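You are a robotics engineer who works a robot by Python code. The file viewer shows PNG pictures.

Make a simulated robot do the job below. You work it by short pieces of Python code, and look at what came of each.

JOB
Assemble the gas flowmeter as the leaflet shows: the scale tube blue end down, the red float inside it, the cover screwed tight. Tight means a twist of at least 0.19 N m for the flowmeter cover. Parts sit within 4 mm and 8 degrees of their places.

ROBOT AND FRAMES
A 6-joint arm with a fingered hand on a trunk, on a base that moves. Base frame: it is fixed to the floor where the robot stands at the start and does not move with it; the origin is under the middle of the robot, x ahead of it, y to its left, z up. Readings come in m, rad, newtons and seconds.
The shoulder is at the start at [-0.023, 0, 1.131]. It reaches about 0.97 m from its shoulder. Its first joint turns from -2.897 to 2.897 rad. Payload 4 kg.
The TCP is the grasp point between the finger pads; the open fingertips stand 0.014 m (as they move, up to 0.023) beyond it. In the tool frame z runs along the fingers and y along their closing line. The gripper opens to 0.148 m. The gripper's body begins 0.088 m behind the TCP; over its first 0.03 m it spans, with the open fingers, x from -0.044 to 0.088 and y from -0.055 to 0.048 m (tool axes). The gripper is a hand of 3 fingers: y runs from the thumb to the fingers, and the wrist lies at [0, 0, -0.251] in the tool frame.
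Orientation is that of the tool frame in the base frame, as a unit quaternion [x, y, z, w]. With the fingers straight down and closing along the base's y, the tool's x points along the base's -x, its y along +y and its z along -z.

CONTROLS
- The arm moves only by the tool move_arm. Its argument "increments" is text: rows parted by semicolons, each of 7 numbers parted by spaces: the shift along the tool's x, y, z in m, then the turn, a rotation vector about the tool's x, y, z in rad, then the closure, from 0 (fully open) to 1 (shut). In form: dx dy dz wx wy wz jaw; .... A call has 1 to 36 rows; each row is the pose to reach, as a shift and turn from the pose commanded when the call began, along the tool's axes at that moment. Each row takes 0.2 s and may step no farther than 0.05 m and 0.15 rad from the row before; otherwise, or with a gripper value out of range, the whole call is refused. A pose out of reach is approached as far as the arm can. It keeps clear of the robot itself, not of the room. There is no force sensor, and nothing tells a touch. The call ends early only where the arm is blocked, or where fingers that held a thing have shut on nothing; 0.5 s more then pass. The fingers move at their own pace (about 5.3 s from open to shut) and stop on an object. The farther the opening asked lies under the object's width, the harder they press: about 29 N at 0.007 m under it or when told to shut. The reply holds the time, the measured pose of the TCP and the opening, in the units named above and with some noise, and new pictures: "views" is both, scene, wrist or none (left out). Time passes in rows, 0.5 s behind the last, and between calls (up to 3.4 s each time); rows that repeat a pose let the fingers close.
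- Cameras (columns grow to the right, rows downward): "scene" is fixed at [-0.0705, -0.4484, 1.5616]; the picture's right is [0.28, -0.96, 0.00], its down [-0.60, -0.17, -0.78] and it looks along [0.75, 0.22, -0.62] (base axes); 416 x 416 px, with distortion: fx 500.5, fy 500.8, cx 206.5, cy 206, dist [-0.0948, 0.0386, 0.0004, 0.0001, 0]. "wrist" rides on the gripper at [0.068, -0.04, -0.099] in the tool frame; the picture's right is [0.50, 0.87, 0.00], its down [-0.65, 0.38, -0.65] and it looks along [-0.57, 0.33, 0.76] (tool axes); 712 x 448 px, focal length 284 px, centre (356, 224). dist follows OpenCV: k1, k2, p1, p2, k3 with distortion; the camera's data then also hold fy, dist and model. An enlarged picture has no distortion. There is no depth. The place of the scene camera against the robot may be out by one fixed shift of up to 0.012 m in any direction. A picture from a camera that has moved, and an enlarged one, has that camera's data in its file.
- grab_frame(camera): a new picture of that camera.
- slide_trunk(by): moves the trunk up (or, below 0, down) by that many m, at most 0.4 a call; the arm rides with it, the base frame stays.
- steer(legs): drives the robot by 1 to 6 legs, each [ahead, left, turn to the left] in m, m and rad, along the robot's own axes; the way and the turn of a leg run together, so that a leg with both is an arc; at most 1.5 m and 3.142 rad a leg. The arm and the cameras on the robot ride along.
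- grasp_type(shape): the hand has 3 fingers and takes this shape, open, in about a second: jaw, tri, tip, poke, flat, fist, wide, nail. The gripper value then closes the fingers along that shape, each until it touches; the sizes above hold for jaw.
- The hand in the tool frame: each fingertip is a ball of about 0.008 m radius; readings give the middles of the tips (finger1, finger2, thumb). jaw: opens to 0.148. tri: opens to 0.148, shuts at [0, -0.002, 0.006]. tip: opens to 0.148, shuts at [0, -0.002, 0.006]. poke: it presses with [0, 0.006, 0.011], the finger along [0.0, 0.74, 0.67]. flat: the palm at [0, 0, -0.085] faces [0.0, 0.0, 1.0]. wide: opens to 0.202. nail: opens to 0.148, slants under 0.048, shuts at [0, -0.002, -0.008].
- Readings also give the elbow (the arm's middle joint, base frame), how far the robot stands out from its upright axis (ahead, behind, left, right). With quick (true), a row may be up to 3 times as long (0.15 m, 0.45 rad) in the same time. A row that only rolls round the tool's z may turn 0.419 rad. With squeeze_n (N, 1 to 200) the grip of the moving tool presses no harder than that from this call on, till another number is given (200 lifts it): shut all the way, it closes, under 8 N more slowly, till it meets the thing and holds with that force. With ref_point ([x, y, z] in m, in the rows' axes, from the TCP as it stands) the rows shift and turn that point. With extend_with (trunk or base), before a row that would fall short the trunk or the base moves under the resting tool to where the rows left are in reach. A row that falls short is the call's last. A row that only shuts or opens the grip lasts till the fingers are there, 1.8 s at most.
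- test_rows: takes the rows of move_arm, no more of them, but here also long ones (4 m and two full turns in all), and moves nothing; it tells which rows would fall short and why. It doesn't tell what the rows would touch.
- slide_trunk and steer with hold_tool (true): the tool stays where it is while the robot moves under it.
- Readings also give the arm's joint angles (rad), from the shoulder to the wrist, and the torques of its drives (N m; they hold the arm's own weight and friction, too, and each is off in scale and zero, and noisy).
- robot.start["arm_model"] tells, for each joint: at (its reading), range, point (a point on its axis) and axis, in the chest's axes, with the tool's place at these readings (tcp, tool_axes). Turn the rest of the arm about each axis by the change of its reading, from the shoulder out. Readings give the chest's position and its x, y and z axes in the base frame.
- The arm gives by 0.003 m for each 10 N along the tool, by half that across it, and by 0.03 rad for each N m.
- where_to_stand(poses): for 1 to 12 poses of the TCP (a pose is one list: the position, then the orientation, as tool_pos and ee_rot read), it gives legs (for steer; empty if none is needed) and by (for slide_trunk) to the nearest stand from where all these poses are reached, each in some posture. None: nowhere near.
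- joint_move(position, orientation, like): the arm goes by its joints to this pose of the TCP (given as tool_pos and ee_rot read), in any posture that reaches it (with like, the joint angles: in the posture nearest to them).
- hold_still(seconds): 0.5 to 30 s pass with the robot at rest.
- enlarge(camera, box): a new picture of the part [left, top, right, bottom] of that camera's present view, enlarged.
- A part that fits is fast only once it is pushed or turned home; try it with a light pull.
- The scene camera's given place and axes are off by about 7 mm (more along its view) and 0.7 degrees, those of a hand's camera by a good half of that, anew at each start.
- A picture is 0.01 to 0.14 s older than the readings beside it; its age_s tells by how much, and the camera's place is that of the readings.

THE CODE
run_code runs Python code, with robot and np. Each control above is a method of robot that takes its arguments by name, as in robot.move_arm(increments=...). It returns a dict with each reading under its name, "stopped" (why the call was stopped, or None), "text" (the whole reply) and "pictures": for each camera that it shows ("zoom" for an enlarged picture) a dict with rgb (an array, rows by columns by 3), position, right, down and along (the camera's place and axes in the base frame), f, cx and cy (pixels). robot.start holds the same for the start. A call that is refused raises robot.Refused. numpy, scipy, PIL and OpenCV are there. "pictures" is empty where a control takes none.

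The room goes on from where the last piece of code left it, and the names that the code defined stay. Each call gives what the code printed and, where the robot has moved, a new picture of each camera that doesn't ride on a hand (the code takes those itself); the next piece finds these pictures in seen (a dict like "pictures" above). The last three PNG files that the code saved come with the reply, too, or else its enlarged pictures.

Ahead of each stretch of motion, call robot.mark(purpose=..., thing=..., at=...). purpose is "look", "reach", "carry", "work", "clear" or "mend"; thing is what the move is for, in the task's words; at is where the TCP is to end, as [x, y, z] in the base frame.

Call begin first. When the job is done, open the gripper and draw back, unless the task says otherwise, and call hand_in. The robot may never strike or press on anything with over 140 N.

Request:
begin()

```text
The code runs in /workdir/runs/start0.
clock: 0.0
tool_pos: [0.3839, -0.2517, 1.1513]
ee_rot: [-0.001, 1.0, 0.001, 0.0]
grip_width: 0.1476
shape: jaw
fingertips: [[0.0715, 0.0406, 0.0063], [-0.0711, 0.0415, 0.0062], [0.0004, -0.0822, 0.0063]]
joint angles: [0.599, 0.169, 0.0, 1.63, 0.077, 1.236, -2.19]
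joint torques: [2.87, -16.57, -0.94, -6.38, -0.14, 0.1, -0.07]
elbow: [0.1055, -0.057, 1.4824]
trunk travel left (down, up): [-0.28, 0.037]
robot x, y, heading: [0.0002, -0.0011, -0.001]
stands out: [0.466, 0.274, 0.36, 0.342]
chest position: [-0.0524, 0.0004, 1.1342]
chest axes: [[0.9919, 0.0, -0.1267], [0.0, 1.0, 0.0], [0.1267, 0.0, 0.9919]]
at 0 s; pictures: scene
```

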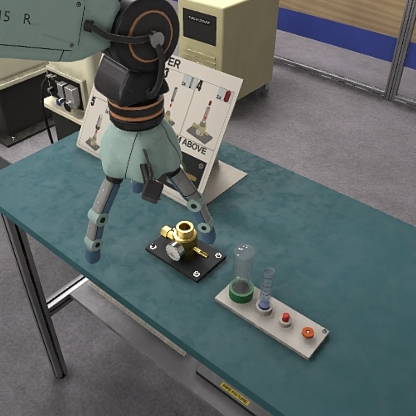

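```python
from PIL import Image
import json
print(robot.start.keys())
print(robot.start['arm_model'])
def save(p,name,s=1):
    im=Image.fromarray(np.asarray(p['rgb']).astype(np.uint8))
    if s!=1: im=im.resize((int(im.width*s),int(im.height*s)),Image.LANCZOS)
    im.save(name)
def info(p):
    return {k:(v if k!='rgb' else v.shape) for k,v in p.items()}
w=robot.grab_frame(camera='wrist')['pictures']['wrist']; print(info(w)); save(w,'w.png')
z1=robot.enlarge(camera='scene',box=[205,230,345,370])['pictures']['zoom']; print(info(z1)); save(z1,'z1.png')
z2=robot.enlarge(camera='scene',box=[70,40,250,220])['pictures']['zoom']; save(z2,'z2.png')
print(info(robot.start['pictures']['scene']))
```

```text
dict_keys(['stopped', 'text', 'clock', 'tool_pos', 'ee_rot', 'grip_width', 'shape', 'fingertips', 'joint angles', 'joint torques', 'elbow', 'trunk travel left (down, up)', 'robot x, y, heading', 'stands out', 'chest position', 'chest axes', 'pictures', 'arm_model'])
{'at': [0.599, 0.17, 0.0, 1.63049, 0.0761, 1.23639, -2.19109], 'range': [[-2.86234, 2.86234], [-1.46608, 2.05949], [0.0, 0.0], [0.03491, 2.56563], [-2.86234, 2.86234], [-2.00713, 2.00713], [-3.00197, 3.00197]], 'point': [[0.03, 0.0, -0.1675], [0.03, 0.0, 0.0], [0.0457, -0.0107, 0.1107], [0.1133, -0.0568, 0.3626], [0.2093, -0.1224, 0.3744], [0.3983, -0.2515, 0.3209], [0.4073, -0.2515, 0.2515]], 'axis': [[0.0, 0.0, -1.0], [0.5638, 0.8259, 0.0], [0.0, 0.0, 0.0], [0.5638, 0.8259, 0.0], [0.8042, -0.549, -0.2276], [0.5765, 0.8138, 0.074], [0.1274, 0.0, -0.9919]], 'slides': [False, False, False, False, False, False, False], 'tcp': [0.4303, -0.2515, 0.0723], 'tool_axes': [[-0.9919, 0.0, -0.1274], [0.0, 1.0, 0.0], [0.1274, 0.0, -0.9919]]}
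{'position': array([ 0.3153, -0.2913,  1.2508]), 'right': array([-0.4991,  0.8665, -0.    ]), 'down': array([0.6543, 0.3769, 0.6556]), 'along': array([ 0.568 ,  0.3271, -0.7551]), 'f': 284.3, 'cx': 356.0, 'cy': 224.0, 'age_s': 0.041, 'rgb': (448, 712, 3)}
{'position': array([-0.0705, -0.4484,  1.5616]), 'right': array([ 0.2751, -0.9614,  0.    ]), 'down': array([-0.5961, -0.1706, -0.7846]), 'along': array([ 0.7543,  0.2159, -0.62  ]), 'f': 1460.3, 'cx': 4.6, 'cy': -70.2, 'age_s': 0.031, 'rgb': (416, 416, 3)}
{'position': array([-0.0705, -0.4484,  1.5616]), 'right': array([ 0.2751, -0.9614,  0.    ]), 'down': array([-0.5961, -0.1706, -0.7846]), 'along': array([ 0.7543,  0.2159, -0.62  ]), 'f': 500.5, 'cx': 206.5, 'cy': 206.0, 'fy': 500.8, 'dist': array([-0.0948,  0.0386,  0.0004,  0.0001,  0.    ]), 'model': 'radial', 'age_s': 0.031, 'rgb': (416, 416, 3)}
at 0 s; pictures: w.png, z1.png, z2.png
```

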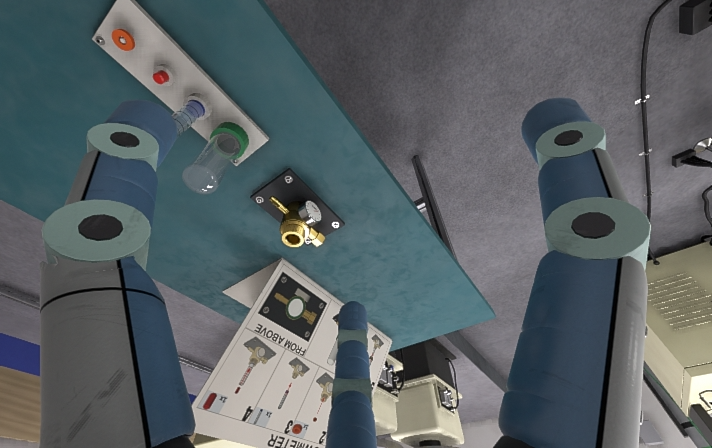

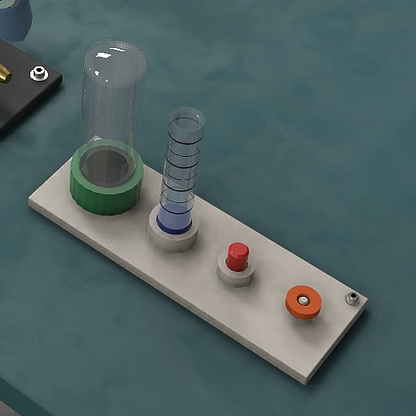

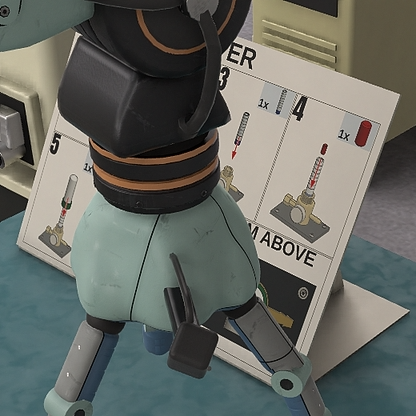

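```python
def zoom(cam,box,name=None,s=1,rot=0):
    p=robot.enlarge(camera=cam,box=box)['pictures']['zoom']
    if name:
        im=Image.fromarray(np.asarray(p['rgb']).astype(np.uint8))
        if s!=1: im=im.resize((int(im.width*s),int(im.height*s)),Image.LANCZOS)
        if rot: im=im.rotate(rot,expand=True)
        im.save(name)
    return p
a=zoom('wrist',[180,250,400,448],'a.png',2,180);print(info(a))
b=zoom('wrist',[270,350,400,448],'b.png',2,180);print(info(b))
c=zoom('scene',[140,205,230,295],'c.png',2);print(info(c))
```

```text
{'position': array([ 0.3153, -0.2913,  1.2508]), 'right': array([-0.4991,  0.8665, -0.    ]), 'down': array([0.6543, 0.3769, 0.6556]), 'along': array([ 0.568 ,  0.3271, -0.7551]), 'f': 643.3, 'cx': 505.3, 'cy': -58.8, 'age_s': 0.041, 'rgb': (448, 712, 3)}
{'position': array([ 0.3153, -0.2913,  1.2508]), 'right': array([-0.4991,  0.8665, -0.    ]), 'down': array([0.6543, 0.3769, 0.6556]), 'along': array([ 0.568 ,  0.3271, -0.7551]), 'f': 1299.7, 'cx': 452.0, 'cy': -576.0, 'age_s': 0.041, 'rgb': (448, 712, 3)}
{'position': array([-0.0705, -0.4484,  1.5616]), 'right': array([ 0.2751, -0.9614,  0.    ]), 'down': array([-0.5961, -0.1706, -0.7846]), 'along': array([ 0.7543,  0.2159, -0.62  ]), 'f': 2303.7, 'cx': 307.3, 'cy': 4.5, 'age_s': 0.031, 'rgb': (416, 416, 3)}
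at 0 s; pictures: a.png, b.png, c.png
```

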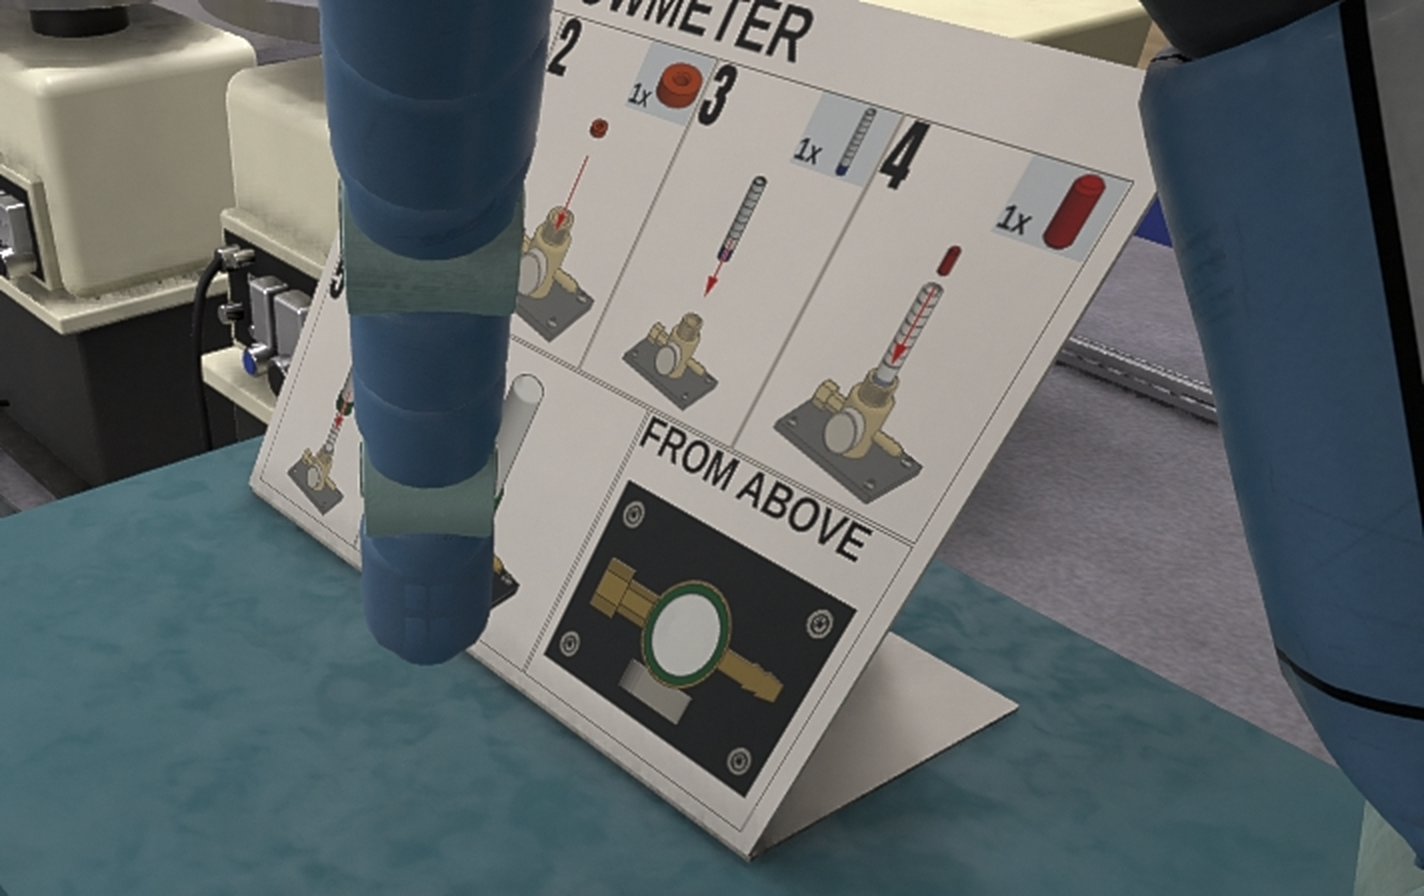

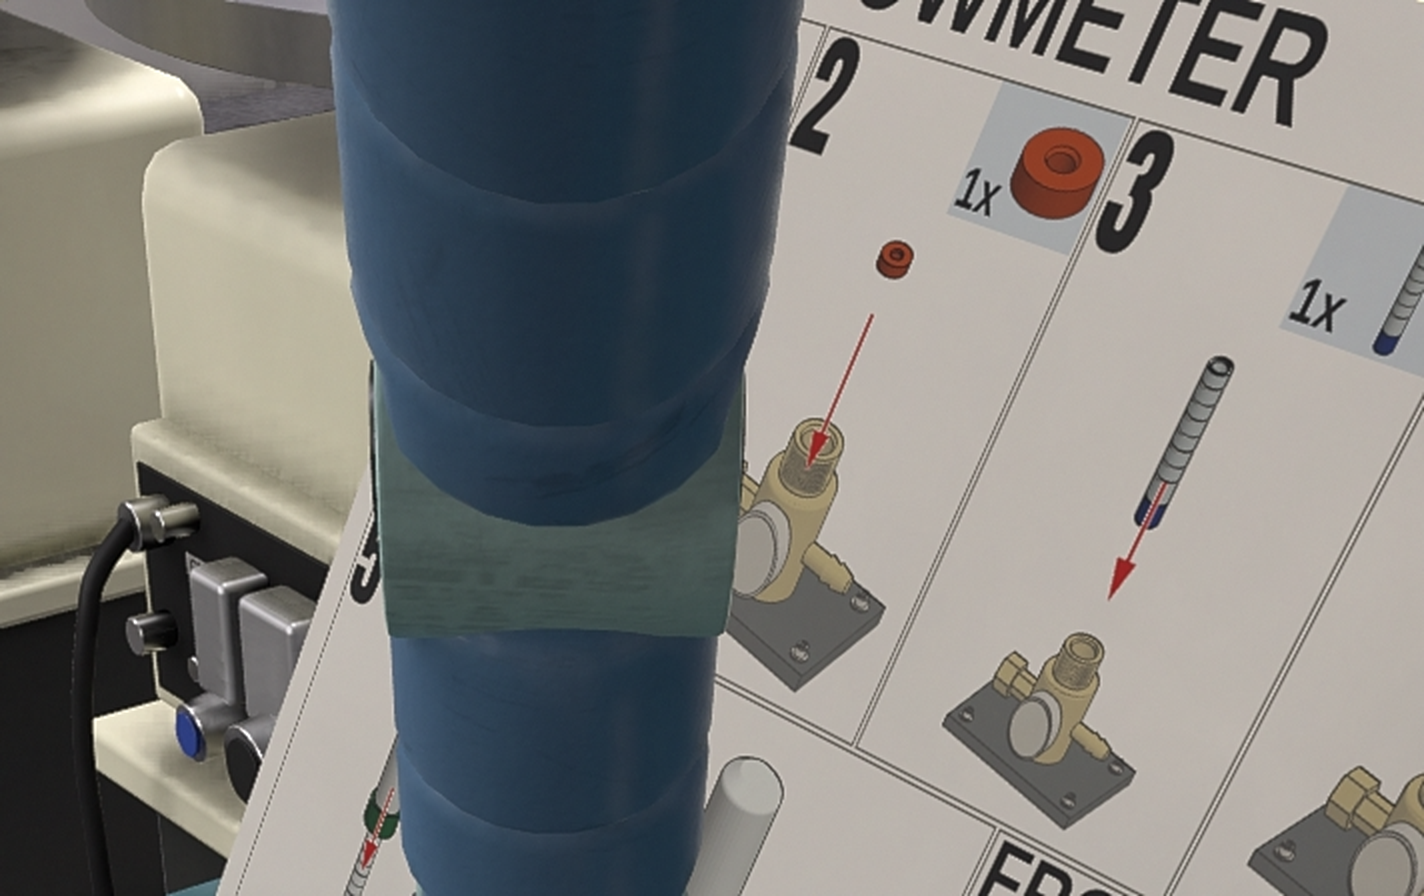

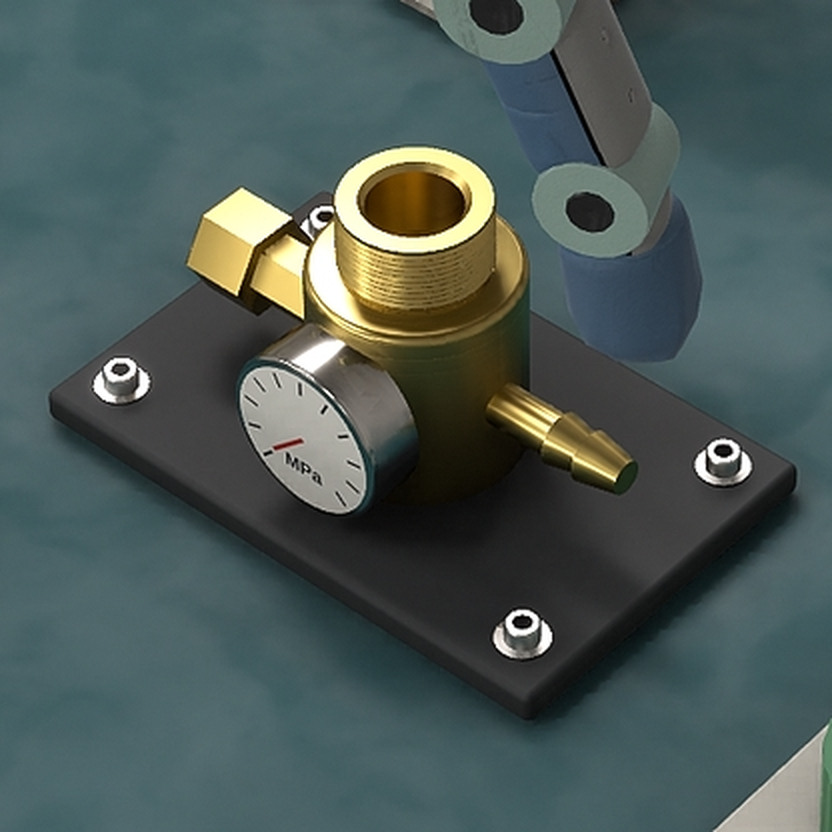

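```python
S1=zoom('scene',[268,285,338,355],'a.png',2);print(info(S1))
S2=zoom('scene',[212,238,292,318],'b.png',2);print(info(S2))
S3=c
W1=zoom('wrist',[80,10,200,100],'c.png',2);print(info(W1))
```

```text
{'position': array([-0.0705, -0.4484,  1.5616]), 'right': array([ 0.2751, -0.9614,  0.    ]), 'down': array([-0.5961, -0.1706, -0.7846]), 'along': array([ 0.7543,  0.2159, -0.62  ]), 'f': 2900.3, 'cx': -357.4, 'cy': -459.1, 'age_s': 0.031, 'rgb': (416, 416, 3)}
{'position': array([-0.0705, -0.4484,  1.5616]), 'right': array([ 0.2751, -0.9614,  0.    ]), 'down': array([-0.5961, -0.1706, -0.7846]), 'along': array([ 0.7543,  0.2159, -0.62  ]), 'f': 2579.8, 'cx': -28.3, 'cy': -165.1, 'age_s': 0.031, 'rgb': (416, 416, 3)}
{'position': array([ 0.3153, -0.2913,  1.2508]), 'right': array([-0.4991,  0.8665, -0.    ]), 'down': array([0.6543, 0.3769, 0.6556]), 'along': array([ 0.568 ,  0.3271, -0.7551]), 'f': 1415.2, 'cx': 1431.2, 'cy': 1065.2, 'age_s': 0.041, 'rgb': (448, 712, 3)}
at 0 s; pictures: a.png, b.png, c.png
```

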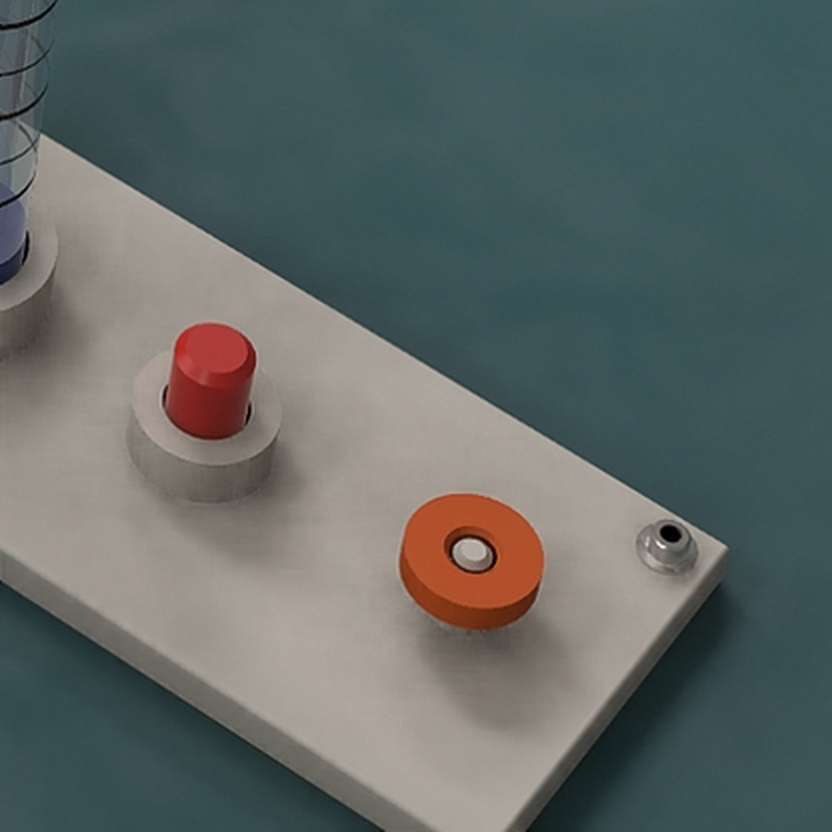

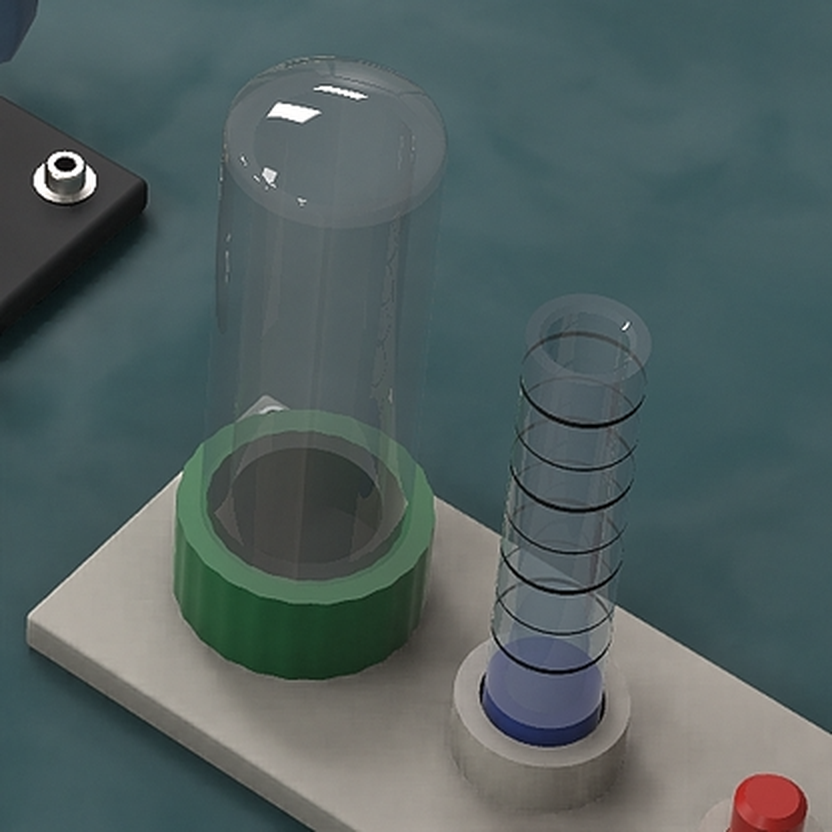

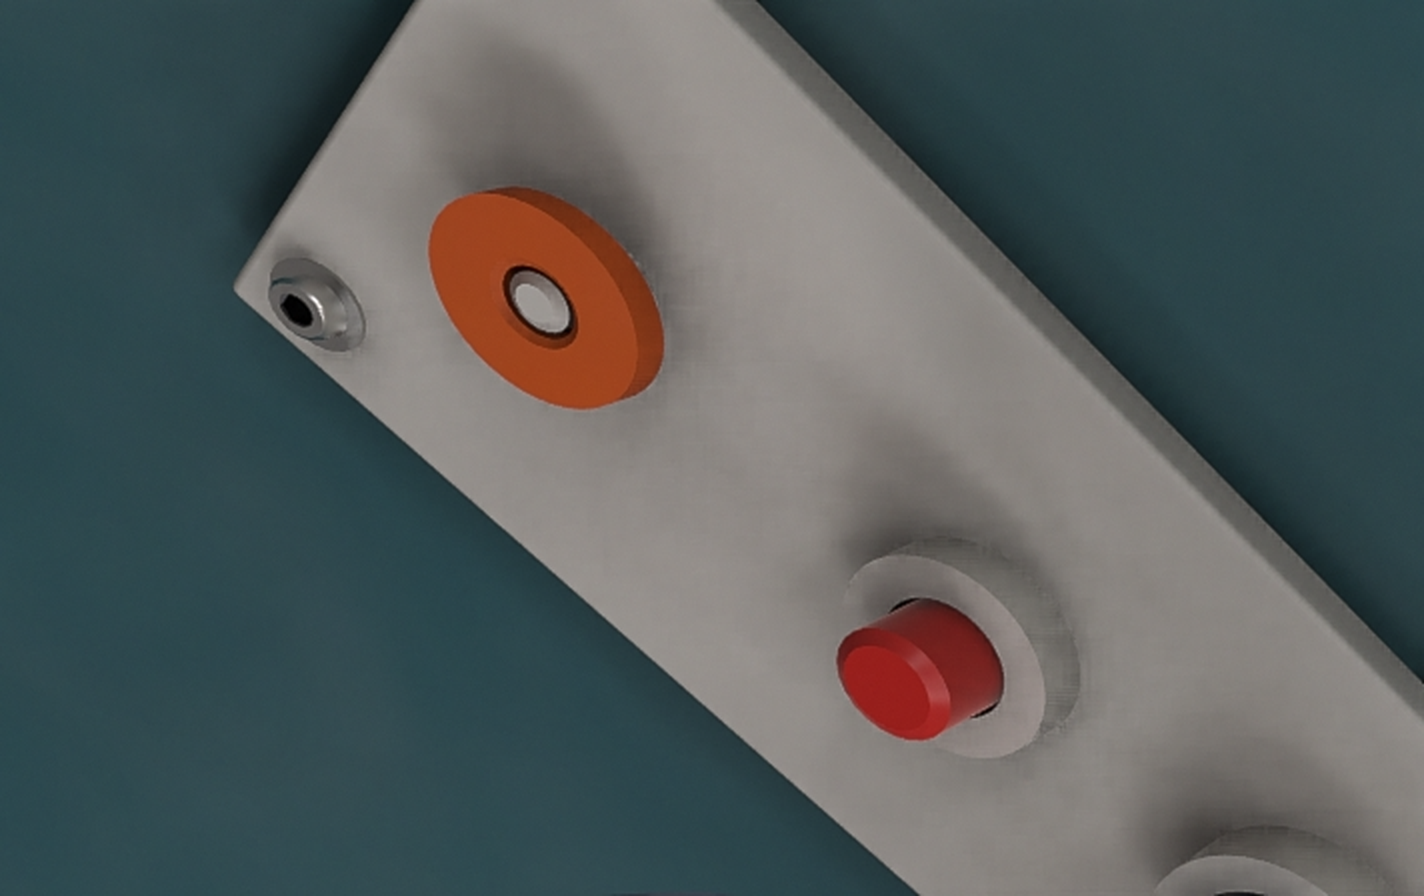

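```python
W2=zoom('wrist',[150,85,290,200],'a.png',2);print(info(W2))
W3=zoom('wrist',[240,162,360,255],'b.png',2);print(info(W3))
```

```text
{'position': array([ 0.3153, -0.2913,  1.2508]), 'right': array([-0.4991,  0.8665, -0.    ]), 'down': array([0.6543, 0.3769, 0.6556]), 'along': array([ 0.568 ,  0.3271, -0.7551]), 'f': 1107.5, 'cx': 885.8, 'cy': 541.5, 'age_s': 0.041, 'rgb': (448, 712, 3)}
{'position': array([ 0.3153, -0.2913,  1.2508]), 'right': array([-0.4991,  0.8665, -0.    ]), 'down': array([0.6543, 0.3769, 0.6556]), 'along': array([ 0.568 ,  0.3271, -0.7551]), 'f': 1369.5, 'cx': 625.8, 'cy': 298.7, 'age_s': 0.041, 'rgb': (448, 712, 3)}
at 0 s; pictures: a.png, b.png
```

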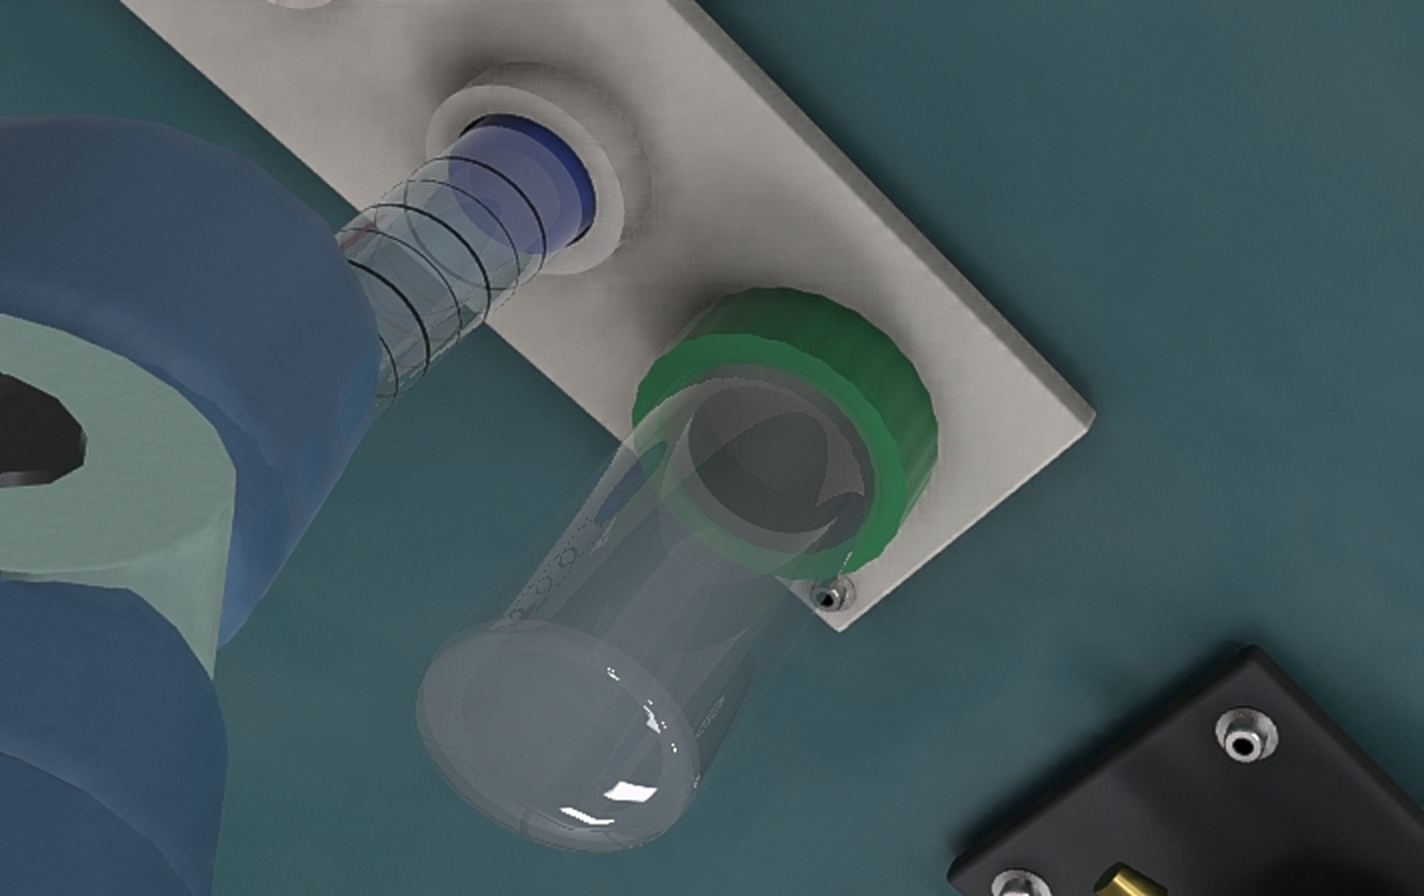

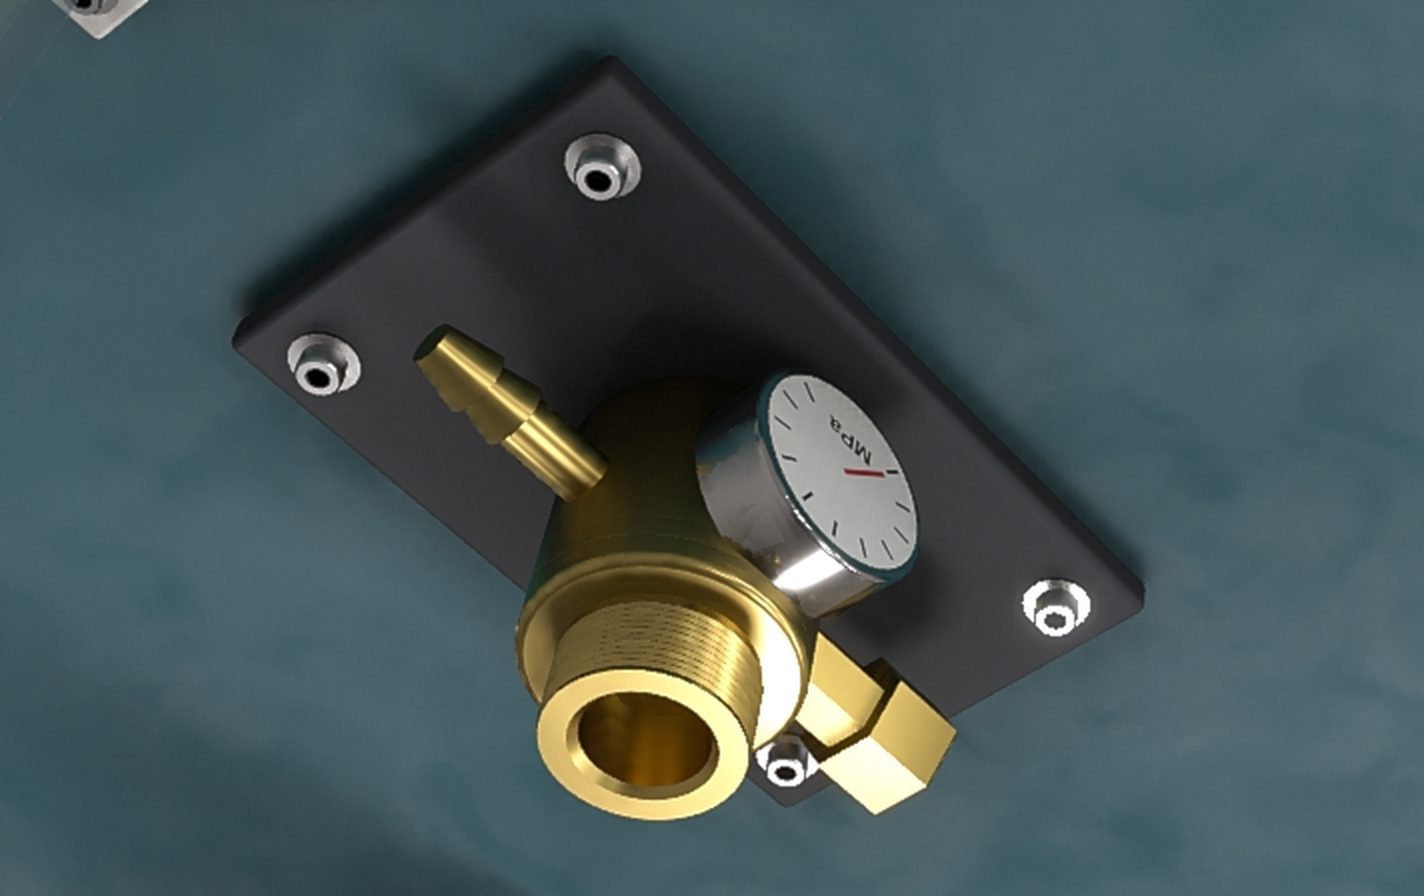

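```python
from scipy.spatial.transform import Rotation as Rot
from scipy.optimize import least_squares
np.set_printoptions(precision=4,suppress=True,linewidth=150)
def ray(p,u,v,s=2):
    u/=s;v/=s
    d=p['along']+p['right']*(u-p['cx'])/p['f']+p['down']*(v-p['cy'])/p['f']
    return np.array(p['position']),d/np.linalg.norm(d)
def tri(*rs):
    A=np.zeros((3,3));b=np.zeros(3)
    for o,d in rs:
        M=np.eye(3)-np.outer(d,d);A+=M;b+=M@o
    x=np.linalg.solve(A,b)
    return x,[round(float(np.linalg.norm(np.cross(x-o,d))),4) for o,d in rs]
def onz(r,z):
    o,d=r;return o+d*(z-o[2])/d[2]
def proj(p,X,s=2):
    d=np.asarray(X)-p['position'];z=d@p['along']
    return np.stack([(p['cx']+p['f']*(d@p['right'])/z)*s,(p['cy']+p['f']*(d@p['down'])/z)*s],-1)
obs={
'pin':[(S1,472,551),(W1,536,305)],
'float':[(S1,215,350),(W1,882,688)],
'tscrew1':[(S1,670,533),(W1,297,311)],
'tcorner1':[(S1,728,546),(W1,235,288)],
'tcorner2':[(S2,28,620),(W2,1088,430)],
'bore':[(S3,415,199),(W3,644,744)],
'b1':[(S3,522,621),(W3,597,181)],
'b2':[(S3,724,450),(W3,317,377)],
'b3':[(S3,121,368),(W3,1055,621)],
'b4':[(S3,323,215),(W3,785,772)],
'barb':[(S3,627,478),(W3,431,342)],
}
for k,o in obs.items(): print(k,*tri(*[ray(*a) for a in o]))
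```

```text
pin [ 0.4728 -0.4719  0.8997] [0.0087, 0.0087]
float [ 0.4887 -0.4321  0.9112] [0.0088, 0.0088]
tscrew1 [ 0.4897 -0.4984  0.8921] [0.0085, 0.0085]
tcorner1 [ 0.4929 -0.5067  0.888 ] [0.0083, 0.0083]
tcorner2 [ 0.5104 -0.3048  0.8875] [0.0089, 0.0089]
bore [ 0.5496 -0.2365  1.006 ] [0.0066, 0.0066]
b1 [ 0.5462 -0.2602  0.9038] [0.0087, 0.0087]
b2 [ 0.5864 -0.2877  0.9216] [0.007, 0.007]
b3 [ 0.6114 -0.1512  0.8814] [0.0091, 0.0091]
b4 [ 0.5838 -0.2068  0.9664] [0.0076, 0.0076]
barb [ 0.5641 -0.2748  0.9311] [0.0076, 0.0076]
at 0 s; pictures: none, as the robot has not moved
```

```python
F1=zoom('scene',[62,198,132,268],'a.png',2)
F2=zoom('scene',[165,178,235,248],'b.png',2)
F3=zoom('wrist',[310,290,400,365],'c.png',2)
r=robot.grab_frame(camera='wrist'); print(r['text'])
R0=Rot.from_quat(r['ee_rot']);P0=np.array(r['tool_pos'])
for t in r['fingertips']:
    X=P0+R0.apply(t); print(X,proj(F1,X),proj(F2,X),proj(F3,X))
for i in range(5):
    r=robot.grab_frame(camera='wrist'); print(r['tool_pos'],r['ee_rot'],r['pictures']['wrist']['position'],r['pictures']['wrist']['along'],r['joint torques'])
```

```text
taken
Traceback (most recent call last):
  File "code6", line 5, in <module>
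    R0=Rot.from_quat(r['ee_rot']);P0=np.array(r['tool_pos'])
                     ~^^^^^^^^^^
KeyError: 'ee_rot'
at 0 s; pictures: a.png, b.png, c.png
```

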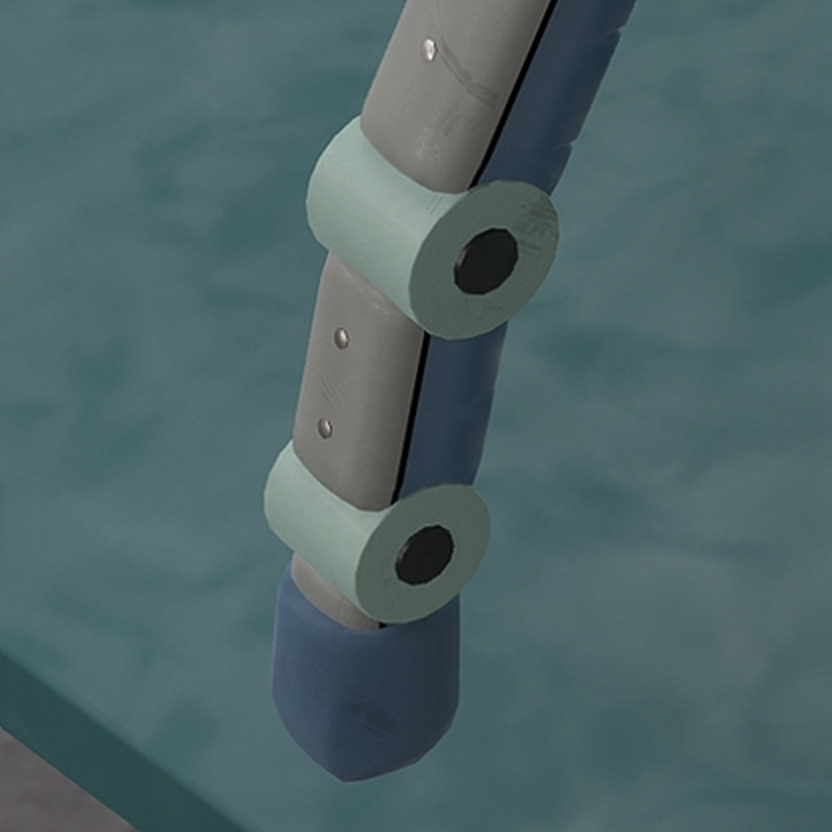

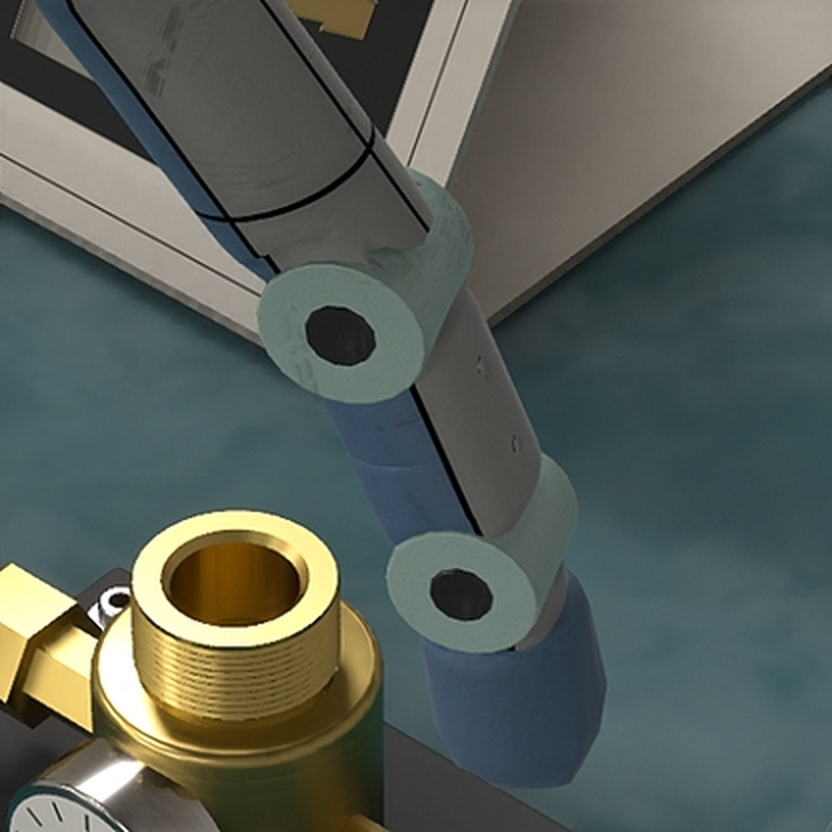

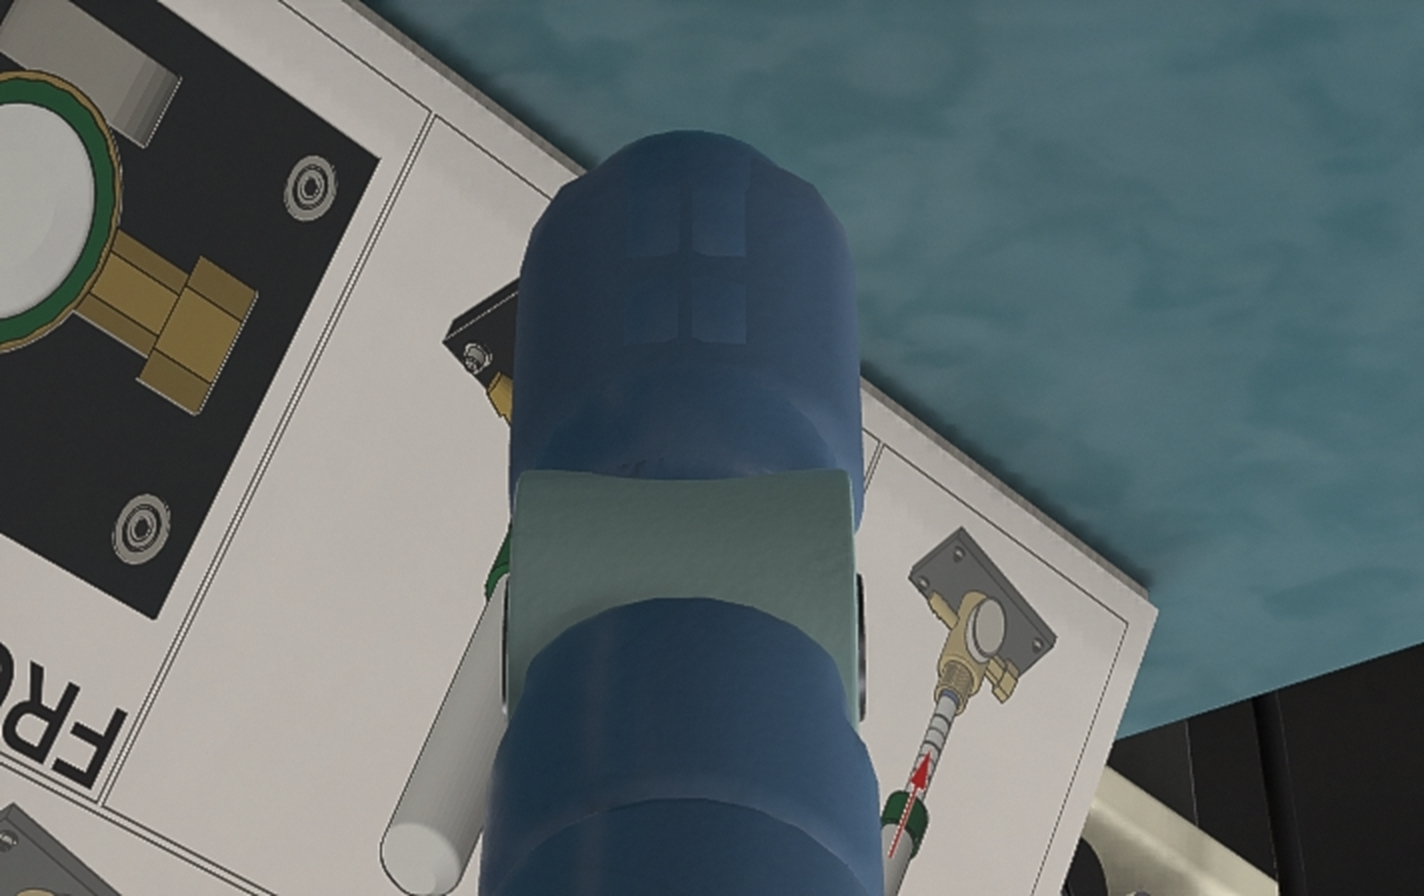

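```python
def adj(p,dp,dr):
    q=dict(p);Rr=Rot.from_rotvec(dr)
    q['position']=p['position']+dp
    for k in('right','down','along'):q[k]=Rr.apply(p[k])
    return q
names=list(obs)
def res(x):
    out=[]
    X=x[12:].reshape(-1,3);D=dict(zip(names,X))
    for k in names:
        for j,(p,u,v) in enumerate(obs[k]):
            q=adj(p,x[6*j:6*j+3],x[6*j+3:6*j+6])
            out+=list((proj(q,D[k])-[u,v])/2)
    out+=list(x[0:3]/0.008)+list(x[3:6]/0.008)+list(x[6:9]/0.003)+list(x[9:12]/0.005)
    for k in('b2','b3','b4'):out.append((D[k][2]-D['b1'][2])/0.0002)
    out.append((D['tcorner1'][2]-D['tcorner2'][2])/0.0003)
    out+=list((D['bore'][:2]-(D['b1']+D['b2']+D['b3']+D['b4'])[:2]/4)/0.0005)
    return np.array(out)
x0=np.r_[np.zeros(12),np.concatenate([tri(*[ray(*a) for a in obs[k]])[0] for k in names])]
s=least_squares(res,x0);print(s.cost,s.x[:12])
C=np.sqrt(np.diag(np.linalg.inv(s.jac.T@s.jac)))
for k,X,e in zip(names,s.x[12:].reshape(-1,3),C[12:].reshape(-1,3)):print(k,X,e)
st=robot.start
R0=Rot.from_quat(st['ee_rot']);P0=np.array(st['tool_pos'])
for t in st['fingertips']:
    X=P0+R0.apply(t); print(X,proj(adj(F1,s.x[:3],s.x[3:6]),X),proj(adj(F2,s.x[:3],s.x[3:6]),X),proj(F3,X))
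Sa=adj(S2,s.x[:3],s.x[3:6]);D=dict(zip(names,s.x[12:].reshape(-1,3)))
zt=D['tcorner1'][2]
print('tube holder',onz(ray(Sa,542,699),zt+0.012),'nut top',onz(ray(Sa,306,506),zt+0.02))
for z in np.arange(0.07,0.13,0.01):print(z,onz(ray(Sa,588,339),zt+z),onz(ray(Sa,336,140),zt+z))
```

```text
9.650874555490834 [ 0.0111 -0.0061  0.0097 -0.0103  0.0057 -0.001  -0.0016  0.0009 -0.0014  0.0071 -0.0053 -0.0012]
pin [ 0.4874 -0.4822  0.8849] [0.005  0.0043 0.0074]
float [ 0.5053 -0.4414  0.8948] [0.0052 0.0039 0.0072]
tscrew1 [ 0.5055 -0.51    0.8761] [0.0052 0.0047 0.0075]
tcorner1 [ 0.5089 -0.5187  0.8715] [0.0053 0.0048 0.0076]
tcorner2 [ 0.527  -0.3087  0.8715] [0.0055 0.0034 0.0076]
bore [ 0.6252 -0.2213  0.9393] [0.0073 0.0038 0.0069]
b1 [ 0.5713 -0.2608  0.8794] [0.0063 0.0035 0.0079]
b2 [ 0.6314 -0.2877  0.8794] [0.0073 0.0035 0.0079]
b3 [ 0.619  -0.1549  0.8794] [0.0072 0.0045 0.0079]
b4 [ 0.6791 -0.1815  0.8794] [0.0082 0.0043 0.0079]
barb [ 0.6029 -0.2741  0.8941] [0.0069 0.0035 0.0078]
[ 0.3123 -0.2112  1.1451] [375.9909 739.6   ] [-856.9226  985.0887] [ 3031.1577 -2125.8425]
[ 0.4549 -0.21    1.1452] [893.4696 -72.002 ] [-330.8257  159.9701] [737.2503 176.4377]
[ 0.3837 -0.3339  1.1448] [1722.2731  515.8478] [511.7807 757.61  ] [-1575.2382 -2108.9257]
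tube holder [ 0.5243 -0.4002  0.8835] nut top [ 0.5485 -0.353   0.8915]
0.07 [ 0.5536 -0.3977  0.9415] [ 0.5885 -0.3466  0.9415]
0.08 [ 0.5438 -0.3986  0.9515] [ 0.5782 -0.3484  0.9515]
0.09 [ 0.5341 -0.3995  0.9615] [ 0.5679 -0.3501  0.9615]
0.09999999999999999 [ 0.5244 -0.4004  0.9715] [ 0.5576 -0.3518  0.9715]
0.10999999999999999 [ 0.5146 -0.4013  0.9815] [ 0.5473 -0.3535  0.9815]
0.11999999999999998 [ 0.5049 -0.4022  0.9915] [ 0.537  -0.3552  0.9915]
at 0 s; pictures: none, as the robot has not moved
```

```python
RD=Rot.from_quat([0,1,0,0])
def Raz(a): return Rot.from_euler('z',a-210,degrees=True)*RD
cmd={'p':np.array(st['tool_pos']),'R':RD,'j':0.0}
last=st
LOG=[]
def jw(w): return float(np.clip(1-w/0.148,0,1))
def rows_of(poses):
    out=[]
    for p,R,j in poses:
        d=cmd['R'].inv().apply(np.asarray(p)-cmd['p']); w=(cmd['R'].inv()*R).as_rotvec()
        out.append(' '.join('%.5f'%v for v in [*d,*w,j]))
    return '; '.join(out)
def show(r):
    for k in('stopped','clock','tool_pos','ee_rot','grip_width','fingertips','joint angles','joint torques','chest position','robot x, y, heading'):print(k,r.get(k))
def run(poses,quiet=False,**kw):
    global last
    r=robot.move_arm(increments=rows_of(poses),**kw)
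    cmd['p'],cmd['R'],cmd['j']=np.array(poses[-1][0],float),poses[-1][1],poses[-1][2]
    last=r;LOG.append((dict(cmd),r))
    if not quiet: show(r)
    print('err mm',(np.array(r['tool_pos'])-cmd['p'])*1000,'rot',(Rot.from_quat(r['ee_rot'])*cmd['R'].inv()).as_rotvec(),r['stopped'])
    return r
def ease(t): return t*t*(3-2*t)
def path(ctrl,R,j,n,jfast=True):
    # Bezier from the commanded pose through control points
    P=[cmd['p']]+[np.asarray(c,float) for c in ctrl]
    w=(R*cmd['R'].inv()).as_rotvec();out=[]
    for i in range(1,n+1):
        t=ease(i/n);Q=list(P)
        while len(Q)>1:Q=[a*(1-t)+b*t for a,b in zip(Q,Q[1:])]
        out.append((Q[0],Rot.from_rotvec(w*t)*cmd['R'],j if jfast else cmd['j']+(j-cmd['j'])*i/n))
    return out
ps=path([[0.45,-0.46,1.13],[0.487,-0.482,0.99]],Raz(128),jw(0.045),18,jfast=False)
print(robot.test_rows(increments=rows_of(ps+[([0.487,-0.482,0.885],Raz(128),0.7),([0.625,-0.221,1.17],Raz(78),0.7),([0.625,-0.221,0.95],Raz(78),0.7)]))['text'])
robot.mark(purpose='reach',thing='orange seal',at=[0.487,-0.482,0.89])
r=run(ps,views='wrist')
V1=r['pictures']['wrist'];save(V1,'a.png',2)
zoom('scene',[70,35,250,215],'b.png',2);
```

```text
would fall short: row 20 (row 20: the arm is stretched; short by 0.05 m and 0.122 rad; another posture of the arm reaches the last pose; with extend_with the robot looks for a place from which the rows are in reach)
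fingertips at the last pose, as now bent (base frame): [[0.703, -0.195, 0.945], [0.608, -0.301, 0.945], [0.564, -0.166, 0.945]]
stopped None
clock 4.1
tool_pos [0.4872, -0.4793, 0.9904]
ee_rot [0.656, 0.755, 0.0, 0.002]
grip_width 0.0445
fingertips [[0.0257, 0.0146, 0.0054], [-0.025, 0.0154, 0.0049], [-0.0001, -0.0265, 0.0052]]
joint angles [0.773, 1.019, 0.0, 0.628, 0.089, 1.4, -0.925]
joint torques [4.34, -29.47, -0.9, -6.3, -0.1, 0.06, -0.1]
chest position [-0.0524, 0.0004, 1.1342]
robot x, y, heading [0.0002, -0.0011, -0.001]
err mm [0.2 2.7 0.4] rot [-0.0026 -0.003   0.0005] None
at 4 s; pictures: scene, a.png, b.png
```

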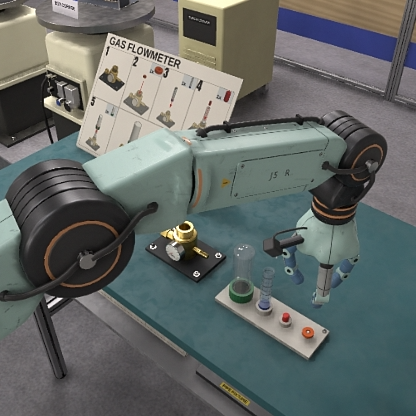

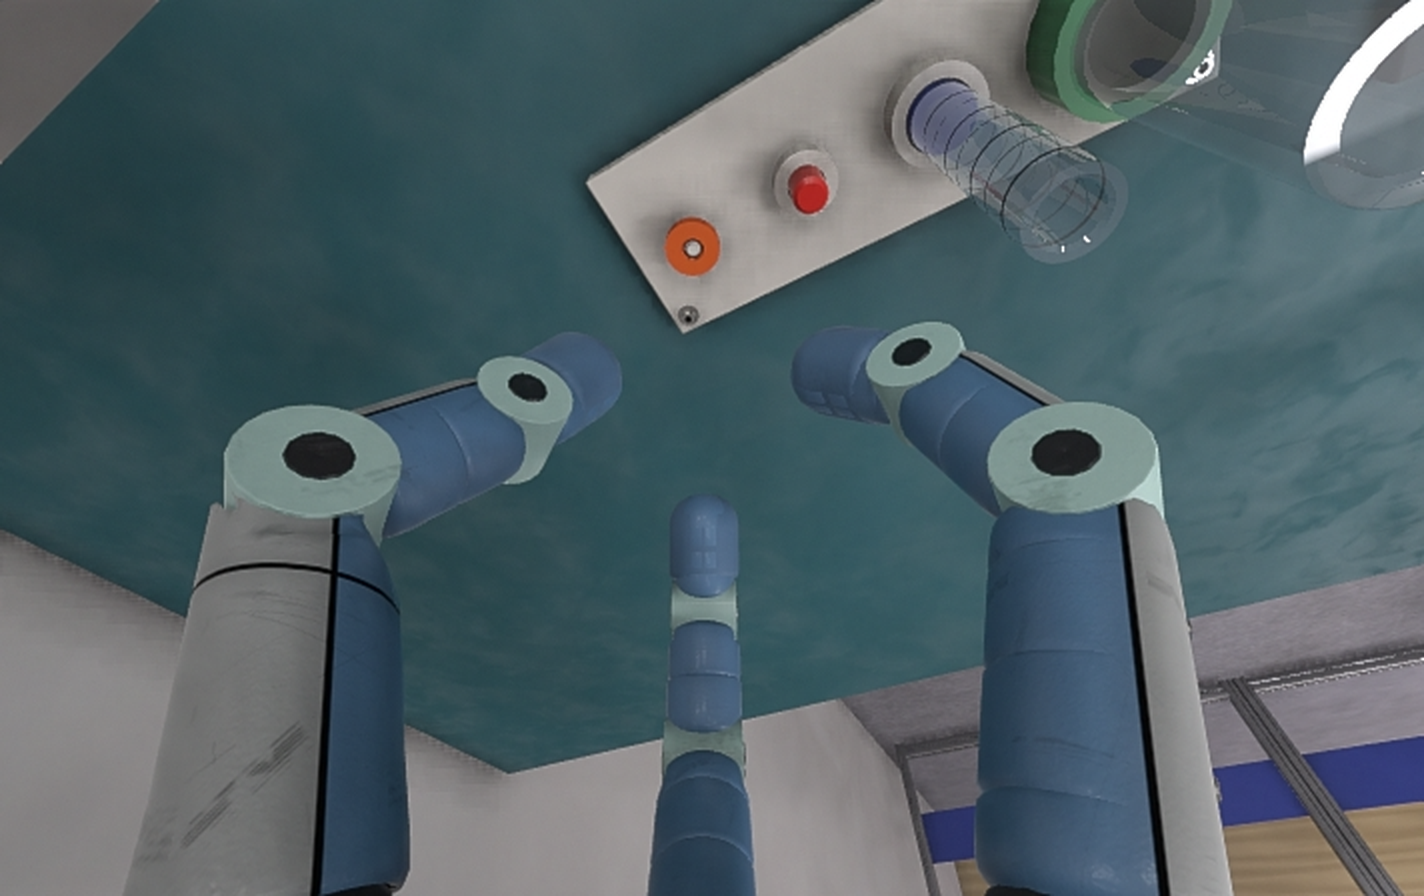

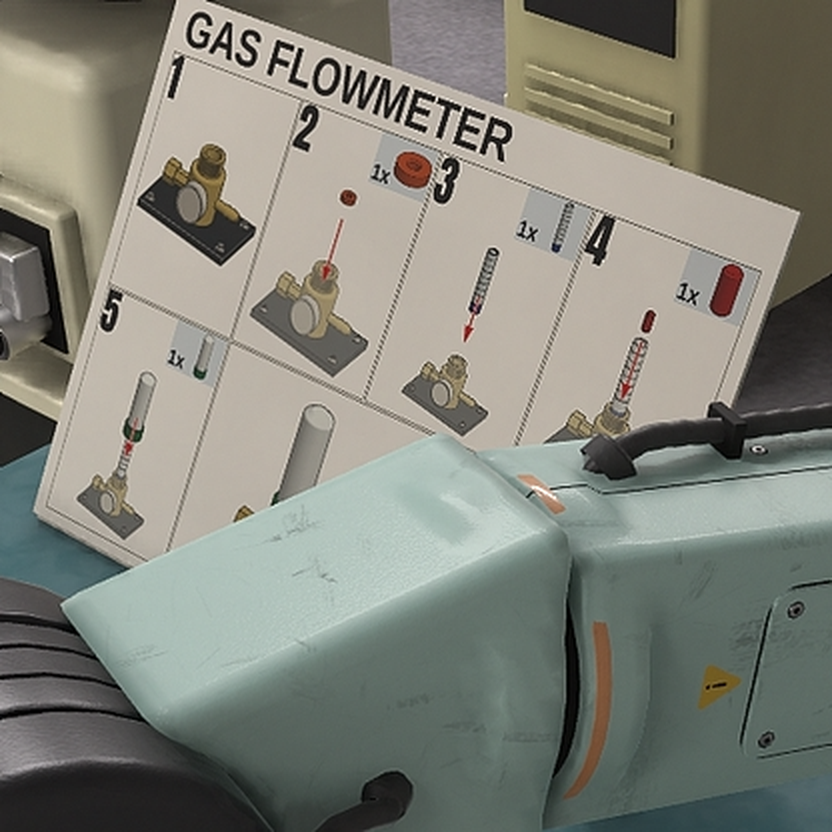

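```python
rd1=last
X1=zoom('wrist',[280,70,440,172],'a.png',2);print(info(X1))
X2=zoom('wrist',[430,10,630,140],'b.png',2)
G1=zoom('scene',[275,240,365,330],'c.png',2);print(info(G1))
sc=robot.start['pictures']['scene']
for uv in [(0,207),(100,295),(215,370),(290,415)]: print(onz(ray(sc,*uv,s=1),0.865))
q=Raz(78).as_quat().tolist()
print(robot.where_to_stand(poses=[[0.625,-0.221,1.17]+q,[0.625,-0.221,0.94]+q,[0.487,-0.482,0.885]+q,[0.548,-0.353,1.15]+q])['text'])
```

```text
{'position': array([ 0.4384, -0.4185,  1.089 ]), 'right': array([ 0.7879,  0.6158, -0.0008]), 'down': array([ 0.4647, -0.5936,  0.6571]), 'along': array([ 0.4041, -0.5181, -0.7538]), 'f': 1248.7, 'cx': 338.4, 'cy': 676.4, 'age_s': 0.043, 'rgb': (448, 712, 3)}
{'position': array([-0.0705, -0.4484,  1.5616]), 'right': array([ 0.2751, -0.9614,  0.    ]), 'down': array([-0.5961, -0.1706, -0.7846]), 'along': array([ 0.7543,  0.2159, -0.62  ]), 'f': 2257.8, 'cx': -309.6, 'cy': -152.4, 'age_s': 0.033, 'rgb': (416, 416, 3)}
[0.6463 0.2377 0.865 ]
[ 0.4704 -0.0906  0.865 ]
[ 0.3772 -0.3343  0.865 ]
[ 0.3347 -0.46    0.865 ]
legs: [[0.15, -0.15, 0.0]]
by: 0.0
at 4 s; pictures: scene, a.png, b.png, c.png
```

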